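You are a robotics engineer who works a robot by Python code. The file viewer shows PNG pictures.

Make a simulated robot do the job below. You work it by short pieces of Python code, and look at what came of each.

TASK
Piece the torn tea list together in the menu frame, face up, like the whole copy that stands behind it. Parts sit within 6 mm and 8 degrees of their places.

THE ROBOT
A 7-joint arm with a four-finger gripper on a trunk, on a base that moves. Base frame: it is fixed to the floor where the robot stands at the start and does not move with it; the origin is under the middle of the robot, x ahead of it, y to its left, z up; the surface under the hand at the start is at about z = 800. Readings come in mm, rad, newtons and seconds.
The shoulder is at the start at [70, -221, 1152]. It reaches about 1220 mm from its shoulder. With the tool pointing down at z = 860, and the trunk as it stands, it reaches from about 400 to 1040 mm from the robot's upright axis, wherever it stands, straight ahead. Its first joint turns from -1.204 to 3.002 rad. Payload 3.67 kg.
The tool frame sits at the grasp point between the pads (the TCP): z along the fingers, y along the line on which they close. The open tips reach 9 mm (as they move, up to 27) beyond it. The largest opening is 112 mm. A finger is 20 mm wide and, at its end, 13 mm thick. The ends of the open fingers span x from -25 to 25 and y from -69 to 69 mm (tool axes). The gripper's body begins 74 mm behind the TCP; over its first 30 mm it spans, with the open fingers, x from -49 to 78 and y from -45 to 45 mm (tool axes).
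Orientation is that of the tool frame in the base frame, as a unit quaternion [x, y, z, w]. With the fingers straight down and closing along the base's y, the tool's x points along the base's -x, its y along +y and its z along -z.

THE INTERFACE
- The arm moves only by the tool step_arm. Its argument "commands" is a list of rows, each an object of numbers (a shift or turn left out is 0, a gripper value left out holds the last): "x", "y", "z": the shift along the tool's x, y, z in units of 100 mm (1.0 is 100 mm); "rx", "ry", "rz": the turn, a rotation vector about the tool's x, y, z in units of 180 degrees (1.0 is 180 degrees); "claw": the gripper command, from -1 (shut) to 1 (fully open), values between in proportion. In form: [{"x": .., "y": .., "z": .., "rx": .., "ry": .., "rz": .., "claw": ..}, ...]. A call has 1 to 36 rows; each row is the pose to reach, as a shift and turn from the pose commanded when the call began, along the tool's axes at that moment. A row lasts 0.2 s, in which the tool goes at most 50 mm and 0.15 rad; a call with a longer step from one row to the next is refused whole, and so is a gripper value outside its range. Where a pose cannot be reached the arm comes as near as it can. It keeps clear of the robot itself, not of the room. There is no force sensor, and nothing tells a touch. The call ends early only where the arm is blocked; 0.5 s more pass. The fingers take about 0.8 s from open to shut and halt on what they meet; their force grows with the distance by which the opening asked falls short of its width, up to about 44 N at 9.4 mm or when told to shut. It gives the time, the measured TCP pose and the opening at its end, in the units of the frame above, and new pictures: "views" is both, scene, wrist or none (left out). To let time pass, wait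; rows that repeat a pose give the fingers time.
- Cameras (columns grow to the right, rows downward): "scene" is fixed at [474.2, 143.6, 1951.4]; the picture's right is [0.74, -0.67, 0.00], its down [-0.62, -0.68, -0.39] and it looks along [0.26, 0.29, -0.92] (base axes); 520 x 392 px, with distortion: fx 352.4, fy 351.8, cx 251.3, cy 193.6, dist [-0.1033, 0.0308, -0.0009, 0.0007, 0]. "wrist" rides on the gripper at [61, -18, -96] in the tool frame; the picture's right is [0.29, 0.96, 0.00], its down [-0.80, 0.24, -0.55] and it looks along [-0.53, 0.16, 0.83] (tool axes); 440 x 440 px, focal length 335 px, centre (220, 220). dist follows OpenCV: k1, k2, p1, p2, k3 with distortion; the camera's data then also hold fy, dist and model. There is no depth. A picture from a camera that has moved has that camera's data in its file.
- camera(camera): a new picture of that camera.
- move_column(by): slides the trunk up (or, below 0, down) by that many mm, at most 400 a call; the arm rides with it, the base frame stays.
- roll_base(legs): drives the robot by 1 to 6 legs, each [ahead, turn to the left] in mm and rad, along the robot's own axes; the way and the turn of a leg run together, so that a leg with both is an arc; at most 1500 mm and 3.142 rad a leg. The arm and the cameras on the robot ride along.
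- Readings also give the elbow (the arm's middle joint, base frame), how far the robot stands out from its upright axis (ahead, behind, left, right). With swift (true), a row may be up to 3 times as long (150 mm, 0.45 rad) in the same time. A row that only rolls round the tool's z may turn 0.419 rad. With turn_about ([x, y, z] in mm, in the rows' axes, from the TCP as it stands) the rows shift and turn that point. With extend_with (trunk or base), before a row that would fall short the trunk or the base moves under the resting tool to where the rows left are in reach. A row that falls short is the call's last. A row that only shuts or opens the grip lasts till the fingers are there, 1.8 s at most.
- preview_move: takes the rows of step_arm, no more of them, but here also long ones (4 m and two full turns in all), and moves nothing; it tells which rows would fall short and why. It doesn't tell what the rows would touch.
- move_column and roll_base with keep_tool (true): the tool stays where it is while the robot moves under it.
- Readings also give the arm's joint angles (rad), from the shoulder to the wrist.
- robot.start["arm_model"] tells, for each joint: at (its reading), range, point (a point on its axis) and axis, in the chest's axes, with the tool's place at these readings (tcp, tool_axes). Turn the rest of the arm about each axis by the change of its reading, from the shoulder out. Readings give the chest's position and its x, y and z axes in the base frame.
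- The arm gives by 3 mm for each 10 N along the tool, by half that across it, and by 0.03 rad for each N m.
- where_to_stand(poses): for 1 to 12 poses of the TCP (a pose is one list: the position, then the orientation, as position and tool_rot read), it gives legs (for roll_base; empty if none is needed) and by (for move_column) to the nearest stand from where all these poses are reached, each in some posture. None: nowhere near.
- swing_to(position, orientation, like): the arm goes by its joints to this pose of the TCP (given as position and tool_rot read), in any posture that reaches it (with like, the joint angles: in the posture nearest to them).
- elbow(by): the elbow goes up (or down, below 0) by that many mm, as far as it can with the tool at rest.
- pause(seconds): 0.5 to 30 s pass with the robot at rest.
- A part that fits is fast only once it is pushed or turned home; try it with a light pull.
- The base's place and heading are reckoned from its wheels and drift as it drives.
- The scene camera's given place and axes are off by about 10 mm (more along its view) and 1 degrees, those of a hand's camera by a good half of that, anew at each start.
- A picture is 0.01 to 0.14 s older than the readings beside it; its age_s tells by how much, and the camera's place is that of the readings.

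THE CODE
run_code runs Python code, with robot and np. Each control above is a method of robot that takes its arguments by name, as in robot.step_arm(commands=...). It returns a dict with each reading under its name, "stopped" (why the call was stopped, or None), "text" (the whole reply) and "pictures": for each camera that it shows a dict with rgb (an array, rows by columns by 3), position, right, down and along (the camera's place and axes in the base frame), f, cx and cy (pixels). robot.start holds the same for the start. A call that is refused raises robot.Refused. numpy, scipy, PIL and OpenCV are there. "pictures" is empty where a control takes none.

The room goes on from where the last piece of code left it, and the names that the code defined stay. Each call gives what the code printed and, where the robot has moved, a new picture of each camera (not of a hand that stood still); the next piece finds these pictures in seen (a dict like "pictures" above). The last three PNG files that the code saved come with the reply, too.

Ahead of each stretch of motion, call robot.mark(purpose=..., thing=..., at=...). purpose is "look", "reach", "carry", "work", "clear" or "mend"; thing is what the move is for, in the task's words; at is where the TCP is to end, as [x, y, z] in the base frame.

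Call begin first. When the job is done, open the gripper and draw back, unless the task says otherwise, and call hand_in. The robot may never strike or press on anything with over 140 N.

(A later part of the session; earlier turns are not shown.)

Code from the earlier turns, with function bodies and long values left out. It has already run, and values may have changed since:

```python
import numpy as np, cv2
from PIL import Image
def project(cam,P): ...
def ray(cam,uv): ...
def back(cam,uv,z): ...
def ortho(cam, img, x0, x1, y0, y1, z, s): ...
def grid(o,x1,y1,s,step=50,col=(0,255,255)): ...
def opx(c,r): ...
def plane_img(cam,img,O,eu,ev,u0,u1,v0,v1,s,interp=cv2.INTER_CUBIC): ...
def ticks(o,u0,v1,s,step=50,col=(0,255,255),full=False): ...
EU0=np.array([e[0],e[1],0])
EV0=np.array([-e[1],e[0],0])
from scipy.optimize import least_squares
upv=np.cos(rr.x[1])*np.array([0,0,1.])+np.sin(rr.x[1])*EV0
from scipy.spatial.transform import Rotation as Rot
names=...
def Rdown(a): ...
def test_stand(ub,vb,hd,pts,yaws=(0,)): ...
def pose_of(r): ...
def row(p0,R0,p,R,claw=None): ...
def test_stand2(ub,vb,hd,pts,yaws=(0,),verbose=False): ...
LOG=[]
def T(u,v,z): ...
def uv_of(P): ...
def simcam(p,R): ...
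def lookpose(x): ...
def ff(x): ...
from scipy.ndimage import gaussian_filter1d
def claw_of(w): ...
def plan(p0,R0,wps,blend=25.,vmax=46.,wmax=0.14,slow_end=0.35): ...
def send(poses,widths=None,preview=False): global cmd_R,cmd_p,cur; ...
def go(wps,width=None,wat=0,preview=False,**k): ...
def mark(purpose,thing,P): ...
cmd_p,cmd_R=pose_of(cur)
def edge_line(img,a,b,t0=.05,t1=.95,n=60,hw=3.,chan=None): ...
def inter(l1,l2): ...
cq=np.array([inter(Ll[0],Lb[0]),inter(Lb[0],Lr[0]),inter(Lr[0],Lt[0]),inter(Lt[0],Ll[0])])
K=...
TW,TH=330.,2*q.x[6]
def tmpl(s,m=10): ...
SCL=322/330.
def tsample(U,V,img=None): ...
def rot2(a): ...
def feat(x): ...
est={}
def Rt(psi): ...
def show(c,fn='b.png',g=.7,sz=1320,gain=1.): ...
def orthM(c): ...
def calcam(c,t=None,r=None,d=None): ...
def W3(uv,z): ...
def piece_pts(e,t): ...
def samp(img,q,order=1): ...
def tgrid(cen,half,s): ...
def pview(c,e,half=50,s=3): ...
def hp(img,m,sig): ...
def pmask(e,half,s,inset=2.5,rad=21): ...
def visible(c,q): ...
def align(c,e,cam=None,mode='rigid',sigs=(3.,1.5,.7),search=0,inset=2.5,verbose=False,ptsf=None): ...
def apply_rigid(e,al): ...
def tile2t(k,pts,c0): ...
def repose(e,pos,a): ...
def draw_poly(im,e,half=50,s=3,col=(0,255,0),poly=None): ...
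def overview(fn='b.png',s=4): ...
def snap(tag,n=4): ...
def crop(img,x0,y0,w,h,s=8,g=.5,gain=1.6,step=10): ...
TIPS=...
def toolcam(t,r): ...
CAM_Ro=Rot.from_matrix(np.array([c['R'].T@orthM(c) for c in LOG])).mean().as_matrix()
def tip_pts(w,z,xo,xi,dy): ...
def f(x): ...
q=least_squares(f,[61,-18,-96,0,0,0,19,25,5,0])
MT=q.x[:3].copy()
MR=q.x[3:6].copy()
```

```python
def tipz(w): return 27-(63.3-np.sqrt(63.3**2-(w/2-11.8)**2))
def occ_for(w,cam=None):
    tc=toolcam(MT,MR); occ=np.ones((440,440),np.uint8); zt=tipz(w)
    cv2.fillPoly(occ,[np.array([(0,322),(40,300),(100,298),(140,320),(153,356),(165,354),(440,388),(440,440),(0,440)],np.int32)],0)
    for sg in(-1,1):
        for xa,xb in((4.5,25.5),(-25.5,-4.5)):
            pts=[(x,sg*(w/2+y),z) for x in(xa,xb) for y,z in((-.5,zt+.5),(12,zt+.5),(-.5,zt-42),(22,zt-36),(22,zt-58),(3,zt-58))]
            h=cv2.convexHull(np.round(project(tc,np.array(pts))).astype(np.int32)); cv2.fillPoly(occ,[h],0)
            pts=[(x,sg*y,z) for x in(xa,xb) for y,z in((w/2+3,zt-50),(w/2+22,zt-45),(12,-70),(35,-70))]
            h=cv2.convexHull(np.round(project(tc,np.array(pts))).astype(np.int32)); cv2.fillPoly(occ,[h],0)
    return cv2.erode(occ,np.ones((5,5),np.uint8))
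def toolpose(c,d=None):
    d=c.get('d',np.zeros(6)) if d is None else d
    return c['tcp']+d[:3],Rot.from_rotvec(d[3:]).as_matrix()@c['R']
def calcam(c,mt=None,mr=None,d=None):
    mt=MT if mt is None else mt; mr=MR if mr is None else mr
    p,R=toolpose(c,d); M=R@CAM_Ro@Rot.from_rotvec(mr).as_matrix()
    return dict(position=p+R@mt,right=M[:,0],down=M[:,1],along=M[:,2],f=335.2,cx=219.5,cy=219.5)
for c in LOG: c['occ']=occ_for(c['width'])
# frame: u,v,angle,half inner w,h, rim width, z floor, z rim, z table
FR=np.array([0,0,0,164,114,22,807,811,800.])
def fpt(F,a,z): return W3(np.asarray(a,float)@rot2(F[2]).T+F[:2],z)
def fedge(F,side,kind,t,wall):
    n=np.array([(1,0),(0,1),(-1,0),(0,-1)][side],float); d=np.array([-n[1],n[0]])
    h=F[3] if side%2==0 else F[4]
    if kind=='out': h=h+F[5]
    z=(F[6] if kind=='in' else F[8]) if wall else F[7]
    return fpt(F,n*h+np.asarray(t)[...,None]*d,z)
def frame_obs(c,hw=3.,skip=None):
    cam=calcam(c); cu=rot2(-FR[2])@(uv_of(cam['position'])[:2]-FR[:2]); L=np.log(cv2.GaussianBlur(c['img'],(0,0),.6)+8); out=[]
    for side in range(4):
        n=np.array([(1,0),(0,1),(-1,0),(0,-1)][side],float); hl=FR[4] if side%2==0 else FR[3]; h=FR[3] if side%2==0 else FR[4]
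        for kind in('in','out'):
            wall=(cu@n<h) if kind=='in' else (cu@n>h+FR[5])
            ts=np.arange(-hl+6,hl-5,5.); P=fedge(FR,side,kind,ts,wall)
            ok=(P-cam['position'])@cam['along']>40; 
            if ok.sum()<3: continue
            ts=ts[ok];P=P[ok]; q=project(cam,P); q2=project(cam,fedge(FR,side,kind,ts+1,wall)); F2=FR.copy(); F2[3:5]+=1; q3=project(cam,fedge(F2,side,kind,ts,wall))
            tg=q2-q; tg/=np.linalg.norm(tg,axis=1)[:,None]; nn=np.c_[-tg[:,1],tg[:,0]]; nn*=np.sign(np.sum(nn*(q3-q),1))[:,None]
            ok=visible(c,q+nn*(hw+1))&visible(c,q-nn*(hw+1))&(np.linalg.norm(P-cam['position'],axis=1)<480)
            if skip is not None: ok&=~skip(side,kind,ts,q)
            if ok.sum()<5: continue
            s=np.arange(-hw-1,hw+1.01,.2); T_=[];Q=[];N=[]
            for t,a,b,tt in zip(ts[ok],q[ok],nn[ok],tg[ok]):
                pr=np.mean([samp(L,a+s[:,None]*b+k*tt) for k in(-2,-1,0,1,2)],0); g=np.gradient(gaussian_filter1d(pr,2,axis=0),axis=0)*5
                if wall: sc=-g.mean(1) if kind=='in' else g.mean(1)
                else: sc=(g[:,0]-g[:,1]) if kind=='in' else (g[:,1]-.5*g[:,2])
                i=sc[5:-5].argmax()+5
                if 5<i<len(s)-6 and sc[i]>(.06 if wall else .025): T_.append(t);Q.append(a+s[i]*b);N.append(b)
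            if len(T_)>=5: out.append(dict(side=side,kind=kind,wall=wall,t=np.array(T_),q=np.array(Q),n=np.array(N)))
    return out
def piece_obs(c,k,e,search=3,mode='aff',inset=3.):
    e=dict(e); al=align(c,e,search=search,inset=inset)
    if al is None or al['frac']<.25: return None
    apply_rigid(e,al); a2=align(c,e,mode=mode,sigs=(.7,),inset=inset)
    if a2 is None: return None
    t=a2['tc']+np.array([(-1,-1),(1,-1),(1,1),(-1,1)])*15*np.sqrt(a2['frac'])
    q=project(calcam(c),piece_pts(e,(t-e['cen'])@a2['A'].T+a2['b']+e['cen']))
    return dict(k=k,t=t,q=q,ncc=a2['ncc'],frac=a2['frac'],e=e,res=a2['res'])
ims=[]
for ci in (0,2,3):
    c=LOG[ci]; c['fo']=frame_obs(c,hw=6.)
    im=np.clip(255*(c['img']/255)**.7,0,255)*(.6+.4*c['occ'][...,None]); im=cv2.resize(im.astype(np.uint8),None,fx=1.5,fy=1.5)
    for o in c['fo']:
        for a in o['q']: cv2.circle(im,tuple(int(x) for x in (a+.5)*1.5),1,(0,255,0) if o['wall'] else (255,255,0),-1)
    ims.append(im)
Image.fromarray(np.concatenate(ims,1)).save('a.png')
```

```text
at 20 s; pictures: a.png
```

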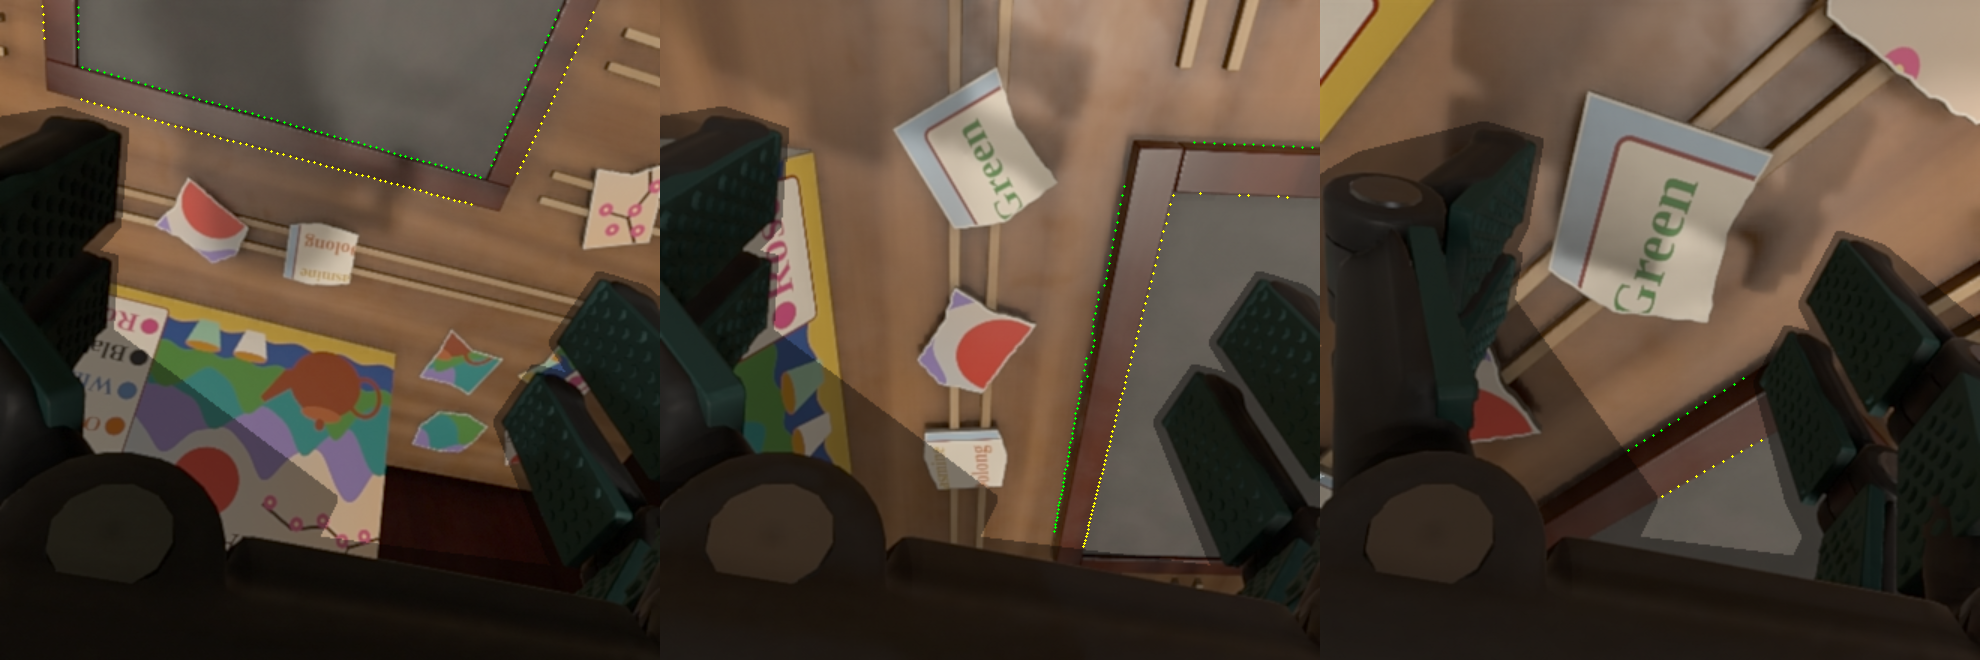

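```python
def occ_for(w,cam=None):
    tc=toolcam(MT,MR); occ=np.ones((440,440),np.uint8); zt=tipz(w)
    cv2.fillPoly(occ,[np.array([(0,322),(40,300),(100,298),(140,320),(153,356),(165,354),(440,388),(440,440),(0,440)],np.int32)],0)
    for sg in(-1,1):
        for xa,xb in((4.5,25.5),(-25.5,-4.5)):
            pts=[(x,sg*(w/2+y),z) for x in(xa,xb) for y,z in((-.5,zt+.5),(10,zt+.5),(-.5,zt-38),(20,zt-40),(20,zt-55),(6,zt-55))]
            h=cv2.convexHull(np.round(project(tc,np.array(pts))).astype(np.int32)); cv2.fillPoly(occ,[h],0)
            pts=[(x,sg*y,z) for x in(xa,xb) for y,z in((w/2+3,zt-50),(w/2+20,zt-48),(26,-70),(45,-70))]
            h=cv2.convexHull(np.round(project(tc,np.array(pts))).astype(np.int32)); cv2.fillPoly(occ,[h],0)
    return cv2.erode(occ,np.ones((5,5),np.uint8))
for c in LOG: c['occ']=occ_for(c['width'])
from scipy.sparse import lil_matrix
ZS=dict(rail=807.,table=803.,placed=810.)
for k,e in est.items(): e['cls']='table' if names[k][2]>270 else 'rail'; e['z']=ZS[e['cls']]; e['lm']=(k,0)
LM={}   # landmark id -> [u,v,a]
COPY=dict(x=None); TS=np.array([1.,1.,0])   # template scale u, v, shear
def tcorr(t,cen,ts): d=np.asarray(t)-cen; return np.stack([d[...,0]*ts[0]+d[...,1]*ts[2],d[...,1]*ts[1]],-1)
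def copy_pts(x,t,ts):
    R=Rot.from_rotvec(x[3:]).as_matrix()@np.stack([EU0,upv,np.cross(EU0,upv)],1); d=tcorr(t,np.zeros(2),ts)
    return x[:3]+d[...,:1]*R[:,0]+d[...,1:]*R[:,1]
def add_obs(c,keys,search=3,**kw):
    c.setdefault('po',[])
    for k in keys:
        e=est[k]; o=piece_obs(c,k,e,search=search,**kw)
        c['po']=[p for p in c['po'] if p['lm']!=e['lm']]
        if o is None or o['ncc']<.6: print('no match',c['tag'],k,None if o is None else o['ncc']); continue
        o['lm']=e['lm']; o['cls']=e['cls']; c['po'].append(o); LM.setdefault(e['lm'],np.r_[o['e']['pos'],o['e']['a']])
def BA(views=None,free_cal=True,verbose=True):
    global MT,MR,FR,TS
    views=[c for c in (LOG if views is None else views) if c.get('po') or c.get('fo') or c.get('co')]
    lms=sorted({o['lm'] for c in views for o in c.get('po',[])}); li={l:i for i,l in enumerate(lms)}
    G0=np.r_[MT,MR,FR,ZS['rail'],ZS['table'],ZS['placed'],TS,COPY['x'],TIPP]; ng=len(G0); nl=3*len(lms)
    x0=np.r_[G0,np.concatenate([LM[l] for l in lms]),np.concatenate([c.get('d',np.zeros(6)) for c in views])]
    def vres(x,i):
        c=views[i]; d=x[ng+nl+6*i:ng+nl+6*i+6]; cam=calcam(c,x[:3],x[3:6],d); F=x[6:15]; zs=dict(rail=x[15],table=x[16],placed=x[17]); ts=x[18:21]
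        r=[d[:3]/c.get('sp',.7),d[3:]/.002]
        for o in c.get('po',[]):
            l=x[ng+3*li[o['lm']]:ng+3*li[o['lm']]+3]; cen=est[o['k']]['cen']
            P=W3(tcorr(o['t'],cen,ts)@rot2(l[2]).T+l[:2],zs[o['cls']]); r.append((project(cam,P)-o['q']).ravel()/(np.hypot(.2,.15/o['res'])*o.get('w',1)))
        for o in c.get('fo',[]):
            r.append(np.sum((project(cam,fedge(F,o['side'],o['kind'],o['t'],o['wall']))-o['q'])*o['n'],1)/(.3*np.sqrt(len(o['t'])/2.)*(1 if o['wall'] else 1.5)))
        for o in c.get('co',[]): r.append((project(cam,copy_pts(x[21:27],o['t'],ts))-o['q']).ravel()/.25)
        return np.concatenate(r)
    def gres(x):
        cam=toolcam(x[:3],x[3:6]); tp=x[27:31]
        return np.r_[(project(cam,tip_pts(77.8,*tp))-TIPS[77.8]).ravel()/.6,(project(cam,tip_pts(112.1,9,*tp[1:]))-TIPS[112.1]).ravel()/.6,
            (x[13]-x[12]-3.5)/1.5,(x[16]-x[14]-3)/.5,(x[17]-x[12]-3)/.7,(x[6:11]-[0,0,0,164,114])/[10,10,.05,4,4],(x[18:21]-[1,1,0])/[.02,.02,.003],(x[18]-x[19])/.004]
    def f(x): return np.concatenate([gres(x)]+[vres(x,i) for i in range(len(views))])
    ns=[len(gres(x0))]+[len(vres(x0,i)) for i in range(len(views))]; off=np.r_[0,np.cumsum(ns)]
    S=lil_matrix((off[-1],len(x0)),dtype=int); S[:,:ng]=1
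    for i,c in enumerate(views):
        S[off[i+1]:off[i+2],ng+nl+6*i:ng+nl+6*i+6]=1
        for o in c.get('po',[]): j=ng+3*li[o['lm']]; S[off[i+1]:off[i+2],j:j+3]=1
    from scipy.optimize._numdiff import approx_derivative, group_columns
    grp=group_columns(S); x=x0.copy()
    for it in range(8):
        r=f(x); J=approx_derivative(f,x,method='2-point',abs_step=1e-5,f0=r,sparsity=(S,grp)); w=1/np.sqrt(1+(r/2)**2)
        Jw=J.multiply(w[:,None]).tocsr(); H=(Jw.T@Jw).toarray()+1e-6*np.eye(len(x)); dx=-np.linalg.solve(H,Jw.T@(r*w)); x=x+dx
        if np.abs(dx).max()<.01: break
    sd=np.sqrt(np.diag(np.linalg.inv(H)))
    MT,MR,FR,TS=x[:3],x[3:6],x[6:15],x[18:21]; ZS.update(rail=x[15],table=x[16],placed=x[17]); COPY['x']=x[21:27]; TIPP[:]=x[27:31]
    for l,i in li.items(): LM[l]=x[ng+3*i:ng+3*i+3]
    for k,e in est.items():
        if e['cls'] in ZS: e['z']=ZS[e['cls']]
        if e['lm'] in li: e['pos']=LM[e['lm']][:2].copy(); e['a']=LM[e['lm']][2]
    for i,c in enumerate(views): c['d']=x[ng+nl+6*i:ng+nl+6*i+6]; c['rms']=np.sqrt(np.mean(vres(x,i)[6:]**2))
    if verbose:
        print('mount',MT.round(2),MR.round(4),'sd',sd[:3].round(2),sd[3:6].round(4)); print('frame',FR.round(3),'sd',sd[6:15].round(2)); print({k:round(v,2) for k,v in ZS.items()},sd[15:18].round(2),'TS',TS.round(4),sd[18:21].round(4),'tip',TIPP.round(2))
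        for c in views[-verbose if verbose>1 else 0:]: print(' ',c['tag'],c['d'][:3].round(1),c['d'][3:].round(4),round(c['rms'],2))
TIPP=np.array([20.9,24.6,5.3,.15])
COPY['x']=np.r_[T(11,366,894),0,0,-.045]
tc_=np.array([[-165,-TH/2],[165,-TH/2],[165,TH/2],[-165,TH/2]]); LOG[1]['co']=[dict(t=(tc_+[0,.65])*SCL,q=cq)]
ok,rv,tv=cv2.solvePnP(np.c_[(tc_+[0,.65])*SCL,np.zeros(4)],cq,K,None); cam=calcam(LOG[1]); M=np.stack([cam['right'],cam['down'],cam['along']],1)
COPY['x']=np.r_[cam['position']+M@tv.ravel(),Rot.from_matrix(M@Rot.from_rotvec(rv.ravel()).as_matrix()@np.stack([EU0,upv,np.cross(EU0,upv)],1).T).as_rotvec()]
def copy_obs(c,keys):
    c['co']=[]
    for k in keys:
        e=dict(cen=est[k]['cen'],poly=est[k]['poly']); pf=lambda t:copy_pts(COPY['x'],t,TS)
        al=align(c,e,search=6,ptsf=pf,inset=1.)
        if al is None or al['frac']<.4 or al['ncc']<.8: print('copy miss',k,None if al is None else (al['frac'],al['ncc'])); continue
        t=al['tc'][None]; c['co'].append(dict(t=t,q=project(calcam(c),pf((t-e['cen'])@al['A'].T+al['b']+e['cen']))))
copy_obs(LOG[0],[(3,0),(3,1),(3,2),(3,3),(2,0),(2,1),(2,2),(2,3),(1,0),(1,1)])
copy_obs(LOG[2],[(3,2),(3,3),(3,4)])
add_obs(LOG[0],[(0,0),(1,4),(1,2),(2,0)],search=6); add_obs(LOG[2],[(0,4),(1,4),(1,2)],search=6); add_obs(LOG[3],[(0,4)],search=6)
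BA()
for ci in(0,2,3): LOG[ci]['fo']=frame_obs(LOG[ci])
BA()
```

```text
mount [ 60.18 -23.53 -98.87] [-0.003   0.0107 -0.0058] sd [0.45 0.4  0.6 ] [0.0018 0.0025 0.0011]
frame [-1.31200e+00  2.24400e+00 -6.00000e-03  1.61181e+02  1.14372e+02
  2.26920e+01  8.09695e+02  8.12304e+02  8.00235e+02] sd [0.78 3.77 0.   0.52 3.72 0.33 1.2  1.03 1.09]
{'rail': np.float64(809.58), 'table': np.float64(803.1), 'placed': np.float64(812.7)} [1.06 1.2  1.39] TS [9.950e-01 9.931e-01 8.000e-04] [0.003  0.0031 0.0014] tip [21.18 24.77  5.39  0.51]
  stand [-0.6  0.2 -0.1] [ 0.0005  0.0004 -0.0023] 0.46
  copy [-0.  -0.2 -0.3] [-0.0003 -0.0002 -0.0003] 0.36
  green1 [0.8 0.2 0.4] [0.0005 0.0002 0.0025] 0.53
  green2 [-0.1 -0.2  0.1] [-0.0001 -0.0006 -0.0002] 0.33
mount [ 60.19 -23.55 -98.88] [-0.0031  0.0108 -0.0058] sd [0.45 0.4  0.6 ] [0.0018 0.0025 0.0011]
frame [-1.32900e+00  2.24200e+00 -6.00000e-03  1.61165e+02  1.14351e+02
  2.27330e+01  8.09760e+02  8.12259e+02  8.00247e+02] sd [0.78 3.77 0.   0.52 3.72 0.33 1.2  1.03 1.09]
{'rail': np.float64(809.56), 'table': np.float64(803.11), 'placed': np.float64(812.76)} [1.06 1.2  1.39] TS [9.952e-01 9.933e-01 8.000e-04] [0.0029 0.0031 0.0014] tip [21.18 24.77  5.39  0.51]
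  stand [-0.6  0.2 -0.2] [ 0.0005  0.0004 -0.0022] 0.46
  copy [-0.  -0.2 -0.3] [-0.0003 -0.0002 -0.0003] 0.36
  green1 [0.9 0.2 0.4] [0.0005 0.0002 0.0025] 0.52
  green2 [-0.1 -0.2  0.1] [-0.0002 -0.0006 -0.0003] 0.27
at 20 s; pictures: none, as the robot has not moved
```

```python
def piece_pts(e,t): return W3(tcorr(t,e['cen'],TS)@rot2(e['a']).T+e['pos'],e['z'])
def resample(poly,step=1.):
    P=np.r_[poly,poly[:1]]; s=np.r_[0,np.cumsum(np.linalg.norm(np.diff(P,axis=0),axis=1))]; t=np.arange(0,s[-1]-step/2,step)
    return np.c_[np.interp(t,s,P[:,0]),np.interp(t,s,P[:,1])]
def outline(c,e,hw=3.,ptsf=None,cam=None,lam=.02):
    ptsf=(lambda t:piece_pts(e,t)) if ptsf is None else ptsf; cam=calcam(c) if cam is None else cam
    B=resample(e['poly'],.8); area=np.sum(B[:,0]*np.roll(B[:,1],-1)-B[:,1]*np.roll(B[:,0],-1))
    if area<0: B=B[::-1]
    Bs=gaussian_filter1d(B,3,axis=0,mode='wrap'); tg=np.roll(Bs,-1,0)-np.roll(Bs,1,0); tg/=np.linalg.norm(tg,axis=1)[:,None]; N=np.c_[tg[:,1],-tg[:,0]]
    s=np.arange(-hw-1,hw+1.01,.1); q=project(cam,ptsf(B[:,None]+s[None,:,None]*N[:,None]))
    I=samp(c['img'],q,order=3); I=(I[...,1]+2*I[...,2])/3; I=gaussian_filter1d(I,1.5,axis=1)
    g=-np.gradient(I,axis=1)*10/np.percentile(I,90); g=g[:,10:-10]; s=s[10:-10]; vis=visible(c,q[:,len(s)//2+10])&visible(c,q[:,-15])
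    g[~vis]=0; n=len(B); cost=-np.r_[g[-15:],g,g[:15]]; pen=lam*((np.arange(len(s))[:,None]-np.arange(len(s))[None])**2)/4+0*cost[0][None]
    acc=cost[0].copy(); bp=[]
    for i in range(1,len(cost)):
        t=acc[None,:]+pen; j=t.argmin(1); bp.append(j); acc=t[np.arange(len(s)),j]+cost[i]+.004*s**2
    j=acc.argmin(); path=[j]
    for b in bp[::-1]: j=b[j]; path.append(j)
    path=np.array(path[::-1])[15:-15]
    return B+s[path][:,None]*N,vis
e=est[(0,4)]; og,vis=outline(LOG[3],e); oj,vj=outline(LOG[2],est[(1,4)]); oj0,_=outline(LOG[0],est[(1,4)]); og2,_=outline(LOG[2],e)
for o in(og,og2):
    m=(o[:,0]>157)&(o[:,1]>62)&(o[:,1]<107); print('right',np.polyfit(o[m,1]-85,o[m,0],1))
    m=(o[:,1]>108)&(o[:,0]>108)&(o[:,0]<155); print('top',np.polyfit(o[m,0]-130,o[m,1],1))
print(165*SCL,(TH/2+.65)*SCL,(-TH/2+.65)*SCL)
for o in (oj,oj0):
    m=(o[:,0]>157)&(o[:,1]>8)&(o[:,1]<52); print('J right',np.polyfit(o[m,1]-30,o[m,0],1))
for u in range(104,158,8):
    f_=lambda o,lo,hi:np.mean(o[(abs(o[:,0]-u)<3)&(o[:,1]>lo)&(o[:,1]<hi),1]).round(2)
    print(u,f_(og,45,65),f_(og2,45,65),f_(oj,45,65),f_(oj0,45,65))
Image.fromarray(np.concatenate([draw_poly(pview(LOG[3],e,45,8)*1.3,e,45,8,poly=og),draw_poly(pview(LOG[2],est[(1,4)],45,8)*1.2,est[(1,4)],45,8,poly=oj)],1)).save('a.png')
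```

```text
right [-2.03356036e-03  1.60230957e+02]
top [4.69483844e-03 1.12768663e+02]
right [-4.97272487e-03  1.60379242e+02]
top [6.76761787e-04 1.13042065e+02]
161.0 114.30834382383478 -113.03985897534992
J right [-3.02110825e-03  1.61078021e+02]
J right [-2.60642726e-03  1.60832588e+02]
104 54.28 54.23 53.67 53.98
112 56.36 56.2 55.78 56.15
120 57.68 57.56 57.18 57.64
128 58.73 58.61 58.2 58.5
136 59.77 59.71 59.36 59.51
144 58.66 58.77 58.16 58.38
152 57.6 57.65 57.21 57.35
at 20 s; pictures: a.png
```

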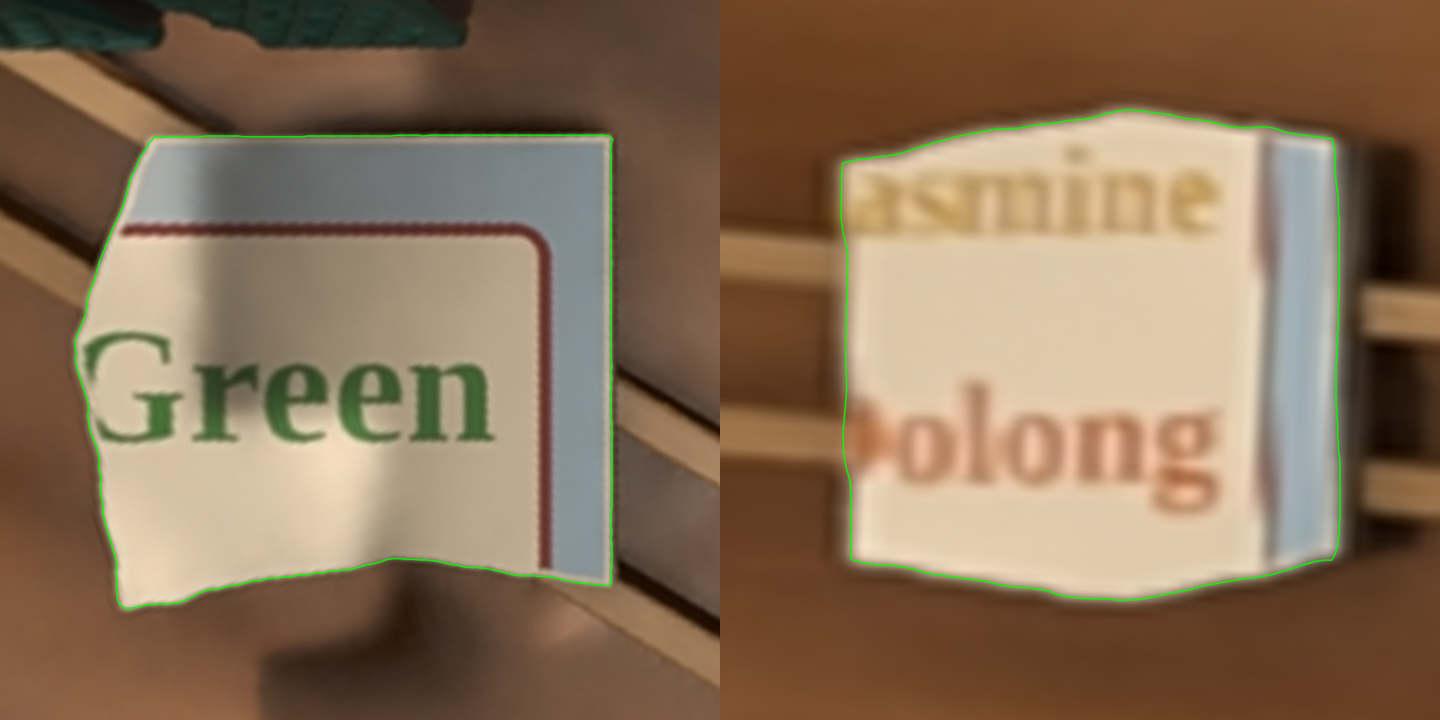

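```python
est[(0,4)]['poly']=og
def support(B,th,x0):
    # closing direction th (template axes); returns top,bottom along it and contact x's
    y=B@np.array([np.cos(th),np.sin(th)]); x=B@np.array([np.sin(th),-np.cos(th)])-x0
    o=[]
    for lo,hi in((-24.7,-5.4),(5.4,24.7)):
        m=(x>=lo)&(x<=hi); up=m&(y>0); dn=m&(y<0)
        o.append((y[up].max(),x[up][y[up].argmax()],y[dn].min(),x[dn][y[dn].argmin()]))
    return np.array(o)
def centroid(P):
    x,y=P.T; cr=x*np.roll(y,-1)-y*np.roll(x,-1); return np.array([np.sum((x+np.roll(x,-1))*cr),np.sum((y+np.roll(y,-1))*cr)])/(3*cr.sum())
def grasp_opts(e,th0_,span=22,x0s=(-6,-3,0,3,6)):
    B=resample(e['poly'],.4); c0=centroid(B); B=B-c0; out=[]
    for x0 in x0s:
        ths=np.radians(th0_+np.arange(-span-4,span+4.1,.5)); S=[support(B,t,x0) for t in ths]; W=np.array([s[:,0].max()-s[:,2].min() for s in S])
        for i in range(8,len(ths)-8):
            if W[i]==W[i-8:i+9].min():
                s=S[i]; yc=(s[:,0].max()+s[:,2].min())/2; t=ths[i]
                g=c0+yc*np.array([np.cos(t),np.sin(t)])+x0*np.array([np.sin(t),-np.cos(t)])
                out.append(dict(th=t,x0=x0,W=W[i]*TS[0],g=g,depth=min(W[i-8],W[i+8])-W[i],gaps=np.r_[s[:,0].max()-s[:,0],s[:,2]-s[:,2].min()],cx=np.r_[s[:,1],s[:,3]]))
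    return out
def pg(o): print('th %.1f x0 %d W %.1f depth %.2f'%(np.degrees(o['th']),o['x0'],o['W'],o['depth']),o['g'].round(1),o['gaps'].round(1),o['cx'].round())
e=est[(0,4)]; opts=grasp_opts(e,90)
for o in opts: pg(o)
def corrected(c,p,R):
    """command that brings the true tool to p,R, given the offset seen in view c"""
    tp,tR=toolpose(c); return c['cmd_p']+(p-tp),R@tR.T@c['cmd_R']
G=[o for o in opts if o['x0']==0][0]
P=piece_pts(e,G['g']); P[2]=e['z']-3.0+tipz(G['W'])+.25; R=Rt(e['a']+G['th'])
pc,Rc=corrected(LOG[3],P,R); print(uv_of(P),uv_of(pc))
mark('reach','the "Green" scrap of the tea list',P)
go([(pc,Rc)],width=G['W']+11,vmax=25)
send([(pc,Rc)],[G['W']-3])
c=snap('green_grip',6); show(c)
```

```text
th 94.5 x0 -6 W 58.2 depth 0.44 [122.1  84.8] [0.  1.6 0.  0.2] [-17.   6. -24.  24.]
th 94.0 x0 -3 W 58.1 depth 0.68 [125.1  84.9] [0.  1.7 0.  0.2] [-20.   6. -23.  25.]
th 93.0 x0 0 W 58.1 depth 1.15 [128.1  84.7] [0.  1.4 0.  0.5] [-23.   7. -25.  24.]
th 92.0 x0 3 W 57.4 depth 2.63 [131.1  84.7] [0.  0.9 0.  0.1] [-25.   6. -24.  25.]
th 90.5 x0 6 W 56.5 depth 3.24 [134.1  84.6] [0.  0.2 0.  0.2] [-24.   6. -25.  24.]
[172.0166523  216.37628503 831.41376562] [171.90266382 216.13454927 831.07584061]
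t 21.9 n 4 uvz [172.1 215.7 832. ] err [-0.4 -0.2  0.9] rot err [-0.0027 -0.0016 -0.0012] w 68.7 stopped None
t 22.7 n 1 uvz [171.7 215.1 833.4] err [-1.1 -0.   2.3] rot err [ 0.001  -0.0031 -0.003 ] w 57.2 stopped None
at 23 s; pictures: scene, wrist, b.png
```

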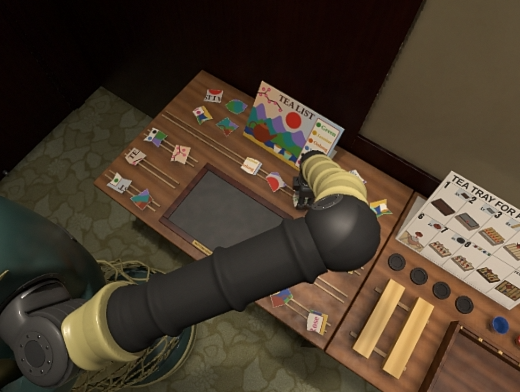

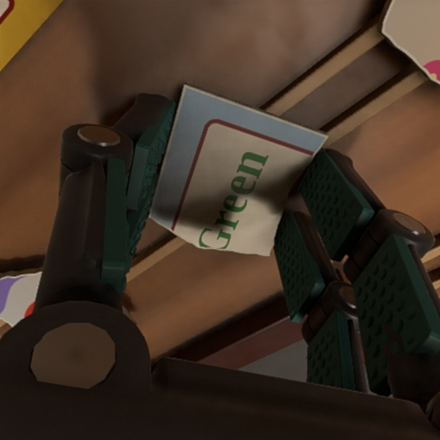

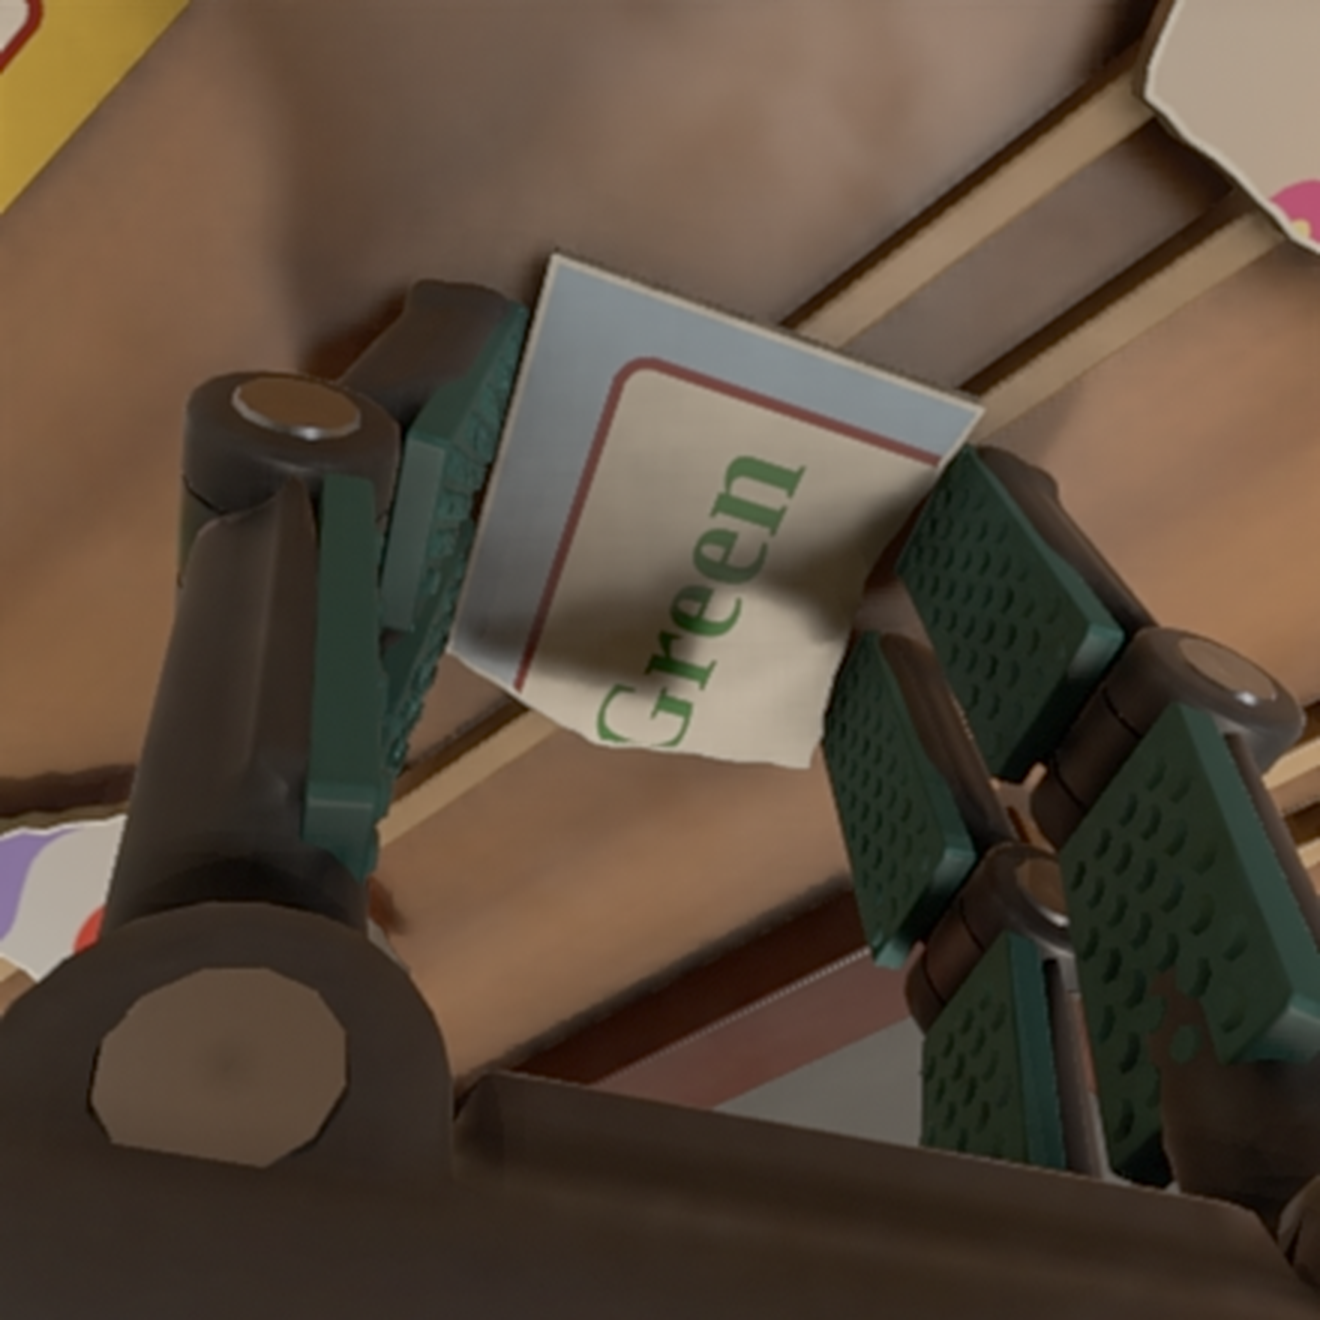

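```python
def hand_pts(h,e,t):
    # h: x,y,z of the cell centre in the tool frame, yaw, tilt x, tilt y ; the face looks along -z of the tool
    d=tcorr(t,e['cen'],TS); R=Rot.from_rotvec([h[4],h[5],0]).as_matrix()@Rot.from_euler('z',h[3]).as_matrix()@np.diag([1.,-1,-1])
    return h[:3]+d[...,:1]*R[:,0]+d[...,1:]*R[:,1]
def h_from_world(e,p,R):
    c0=R.T@(piece_pts(e,e['cen'])-p); ex=R.T@(piece_pts(e,e['cen']+[1,0])-p)-c0
    return np.r_[c0,np.arctan2(ex[1],ex[0]),0,0]
def inhand(c,e,h0,search=3,tiltsd=.02,verbose=True):
    tc=toolcam(MT,MR); h=h0.copy()
    for it in range(3):
        pf=lambda t:hand_pts(h,e,t)
        al=align(c,e,cam=tc,ptsf=pf,mode='aff' if it else 'rigid',search=search if it==0 else 0,sigs=(1.5,.7) if it==0 else (.7,),inset=2.5)
        t=al['tc']+np.array([(-1,-1),(1,-1),(1,1),(-1,1)])*17.; q=project(tc,pf((t-e['cen'])@al['A'].T+al['b']+e['cen']))
        if it==0: h=least_squares(lambda x:np.r_[(project(tc,hand_pts(x,e,t))-q).ravel()/.3,x[4:]/.001,(x[2]-h0[2])/.5],h).x
        else: h=least_squares(lambda x:np.r_[(project(tc,hand_pts(x,e,t))-q).ravel()/.3,x[4:]/tiltsd],h).x
    B=hand_pts(h,e,resample(e['poly'],.5)); m=(abs(B[:,0])>5)&(abs(B[:,0])<25)
    if verbose: print('in hand',h[:3].round(2),'yaw',round(np.degrees(h[3]),2),'tilt',np.degrees(h[4:]).round(2),'ncc',round(al['ncc'],3),'y span',B[m,1].min().round(2),B[m,1].max().round(2),'tip',round(tipz(c['width'])+.25,2))
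    return h
c=LOG[-1]; e=est[(0,4)]; h0=h_from_world(e,P,R); print(h0)
h=inhand(c,e,h0); h=inhand(c,e,h0,tiltsd=.001)
def tipdraw(c,w,z,x0=120,y0=80,wd=230,ht=190,s=6):
    a=crop(c['img'],x0,y0,wd,ht,s); q=project(toolcam(MT,MR),tip_pts(w,z,*TIPP[1:]))
    for p in q: cv2.circle(a,(int((p[0]-x0+.5)*s),int((p[1]-y0+.5)*s)),3,(255,0,0),-1)
    return a
Image.fromarray(tipdraw(c,57.2,tipz(57.2)+.25)).save('a.png')
c['fo']=frame_obs(c); print(len(c['fo']))
```

```text
[6.93744355e-01 1.92362174e-03 2.18538498e+01 5.23598776e-02
 0.00000000e+00 0.00000000e+00]
in hand [-3.79  0.46 33.34] yaw 2.75 tilt [-1.5  -7.43] ncc 0.461 y span -28.33 29.9 tip 24.98
in hand [-3.04  0.11 31.98] yaw 2.95 tilt [-0.01 -0.06] ncc 0.436 y span -28.76 29.43 tip 24.98
1
at 23 s; pictures: a.png
```

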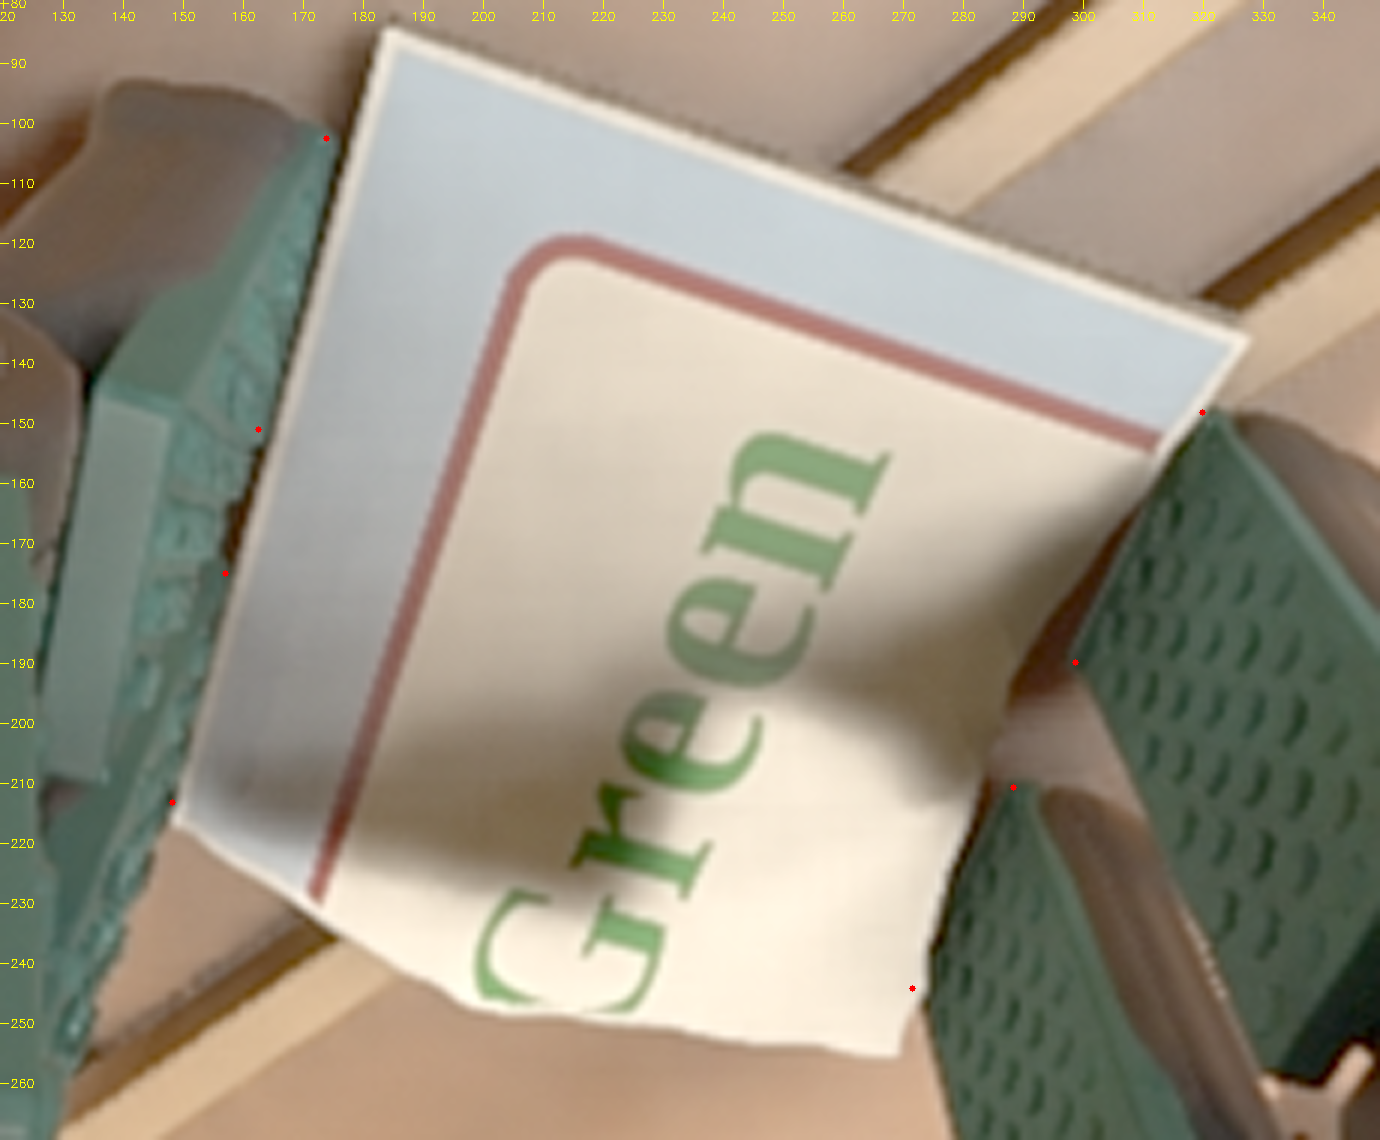

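```python
def edge_pts(c,e,ptsf,cam,hw=2.,step=1.5,usevis=True,minstr=.04):
    B=resample(e['poly'],.5); area=np.sum(B[:,0]*np.roll(B[:,1],-1)-B[:,1]*np.roll(B[:,0],-1))
    if area<0: B=B[::-1]
    Bs=gaussian_filter1d(B,3,axis=0,mode='wrap'); tg=np.roll(Bs,-1,0)-np.roll(Bs,1,0); tg/=np.linalg.norm(tg,axis=1)[:,None]; N=np.c_[tg[:,1],-tg[:,0]]
    cv=np.sum(np.roll(tg,4,0)*np.roll(tg,-4,0),1); ii=np.arange(0,len(B),int(step*2)); ii=ii[cv[ii]>.85]; B=B[ii];N=N[ii]
    s=np.arange(-hw-.6,hw+.61,.1); q=project(cam,ptsf(B[:,None]+s[None,:,None]*N[:,None]))
    I=samp(c['img'],q,order=3); I=(I[...,1]+2*I[...,2])/3; I=gaussian_filter1d(I,1.2,axis=1)
    g=-np.gradient(I,axis=1)*10/(I.max(1,keepdims=True)+10); g=g[:,6:-6]; q=q[:,6:-6]; j=g.argmax(1); ar=np.arange(len(B))
    ok=(j>0)&(j<g.shape[1]-1)&(g[ar,j]>minstr*10*.5)&(q[ar,j].min(1)>2)&(q[ar,j].max(1)<437)
    if usevis: ok&=visible(c,q[ar,j])
    qq=q[ar,j]; tq=project(cam,ptsf(B+.5*np.c_[-N[:,1],N[:,0]]))-project(cam,ptsf(B)); tq/=np.linalg.norm(tq,axis=1)[:,None]
    return B[ok],qq[ok],np.c_[tq[:,1],-tq[:,0]][ok]
def inhand(c,e,h0,tiltsd=.03,verbose=True,hws=(4,2,1.2,.8)):
    tc=toolcam(MT,MR); h=h0.copy(); cc=dict(c); cc['occ']=cv2.dilate(c['occ'] if 'occ' in c else occ_for(c['width']),np.ones((9,9),np.uint8))
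    for it,hw in enumerate(hws):
        t,q,n=edge_pts(cc,e,lambda t:hand_pts(h,e,t),tc,hw=hw)
        sd=.003 if it==0 else tiltsd
        s=least_squares(lambda x:np.r_[np.sum((project(tc,hand_pts(x,e,t))-q)*n,1)/.4,x[4:]/sd,(x[2]-h0[2])/(1 if it==0 else 3)],h,loss='cauchy',f_scale=3. if it==0 else 1.5); h=s.x
    B=hand_pts(h,e,resample(e['poly'],.5)); m=(abs(B[:,0])>5)&(abs(B[:,0])<25)
    if verbose: print('in hand',h[:3].round(2),'yaw',round(np.degrees(h[3]),2),'tilt',np.degrees(h[4:]).round(2),'n',len(t),'res',round(np.median(abs(s.fun[:-3]))*.4,2),'y span',B[m,1].min().round(2),B[m,1].max().round(2),'tip',round(tipz(c['width'])+.25,2))
    return h
def draw_hand(c,e,h,x0=120,y0=60,wd=230,ht=210,s=5):
    a=crop(c['img'],x0,y0,wd,ht,s,g=.7,gain=1.3); q=project(toolcam(MT,MR),hand_pts(h,e,e['poly']))
    cv2.polylines(a,[np.round((q-[x0,y0]+.5)*s*16).astype(np.int32)],True,(0,255,0),1,cv2.LINE_AA,shift=4); return a
c['occ']=occ_for(c['width'])
h=inhand(c,e,h0,tiltsd=.001); h=inhand(c,e,h0)
Image.fromarray(draw_hand(c,e,h)).save('a.png')
```

```text
in hand [ 0.43 -0.29 22.73] yaw 1.87 tilt [0.02 0.01] n 138 res 0.18 y span -28.79 29.22 tip 24.98
in hand [ 0.47 -0.28 22.63] yaw 1.9 tilt [0.29 0.11] n 138 res 0.17 y span -28.79 29.22 tip 24.98
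at 23 s; pictures: a.png
```

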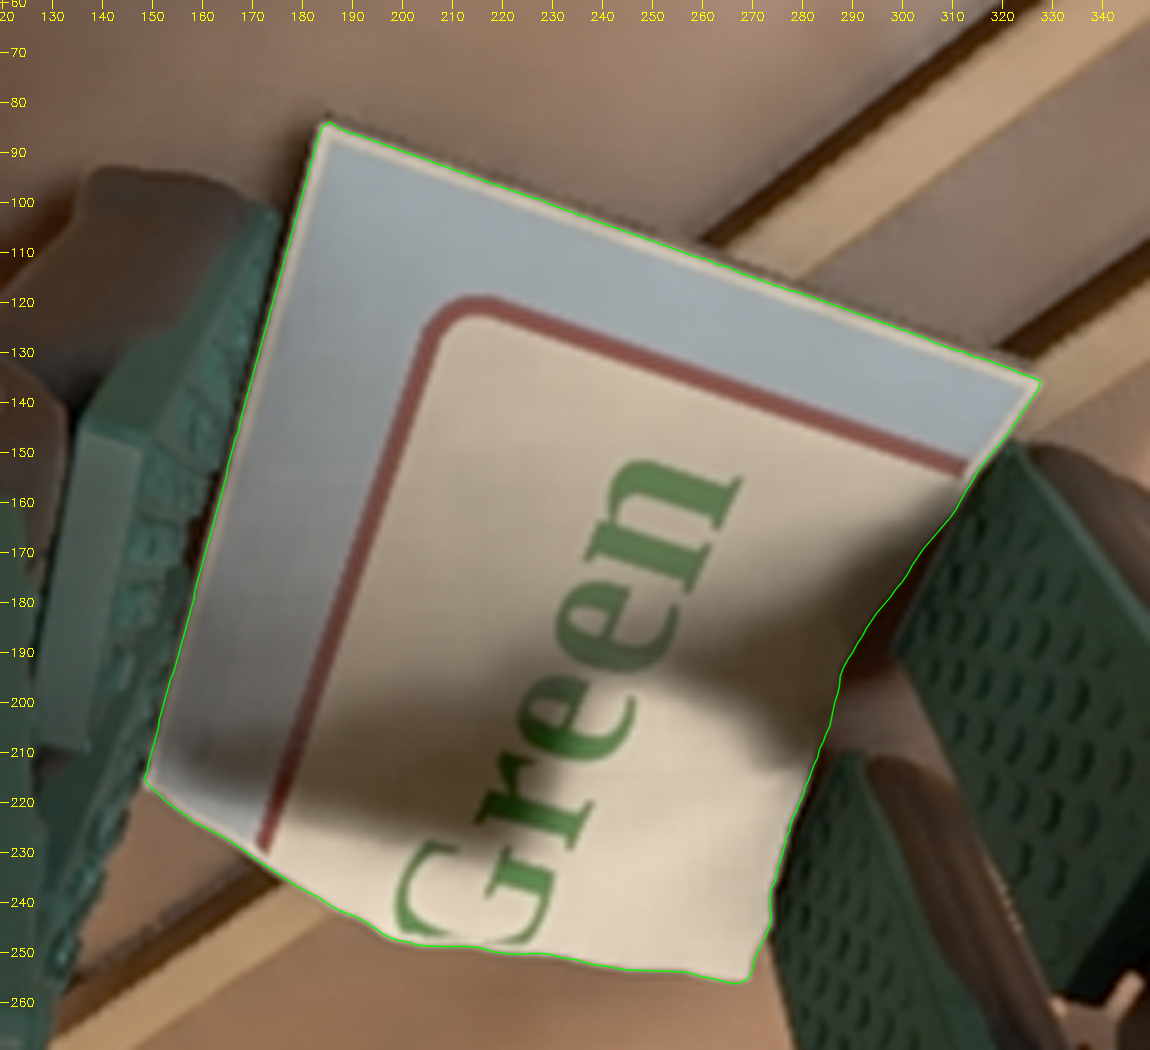

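```python
def tool_for(e,h,pos,a,ztop,level=False):
    Rh=Rot.from_rotvec([h[4]*level,h[5]*level,0]).as_matrix()@Rot.from_euler('z',h[3]).as_matrix()@np.diag([1.,-1,-1])
    Rw=np.stack([EU0,EV0,[0,0,1]],1)@Rot.from_euler('z',a).as_matrix(); R=Rw@Rh.T
    return W3(np.array(pos,float),ztop)-R@h[:3],R
def piece_from_tool(e,h,p,R):
    c0=p+R@hand_pts(h,e,e['cen']); ex=R@(hand_pts(h,e,e['cen']+[1,0])-h[:3]); q=uv_of(c0)
    return q[:2],np.arctan2(ex@EV0,ex@EU0),q[2]
FR[1]=FR[1]+FR[4]-113.3; FR[4]=113.3
def nominal(k):
    cen=est[k]['cen']; d=tcorr(cen,np.zeros(2),TS)+np.array([(k[1]-2)*.3,(1.5-k[0])*.2])
    return FR[:2]+rot2(FR[2])@d,FR[2]
k=(0,4); pos,a=nominal(k); Pf,Rf=tool_for(e,h,pos,a,ZS['placed']); print(pos,uv_of(Pf))
mark('carry','the "Green" scrap of the tea list',Pf)
up=np.array([0,0,1.])
go([(cmd_p+up*32,cmd_R),(Pf+up*28,Rf),(Pf+up*10,Rf)],blend=18,vmax=36)
c=snap('green_hover',6); c['occ']=occ_for(c['width']); h=inhand(c,e,h); show(c)
```

```text
[128.03926711  86.97892844] [127.57733657  86.6850535  835.3877368 ]
t 24.8 n 8 uvz [125.6  87.1 846.4] err [-0.  2.  1.] rot err [-0.0016  0.0012  0.004 ] w 57.2 stopped None
in hand [ 0.51 -0.27 22.56] yaw 1.92 tilt [0.03 0.34] n 135 res 0.04 y span -28.78 29.23 tip 24.98
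at 25 s; pictures: scene, wrist, b.png
```

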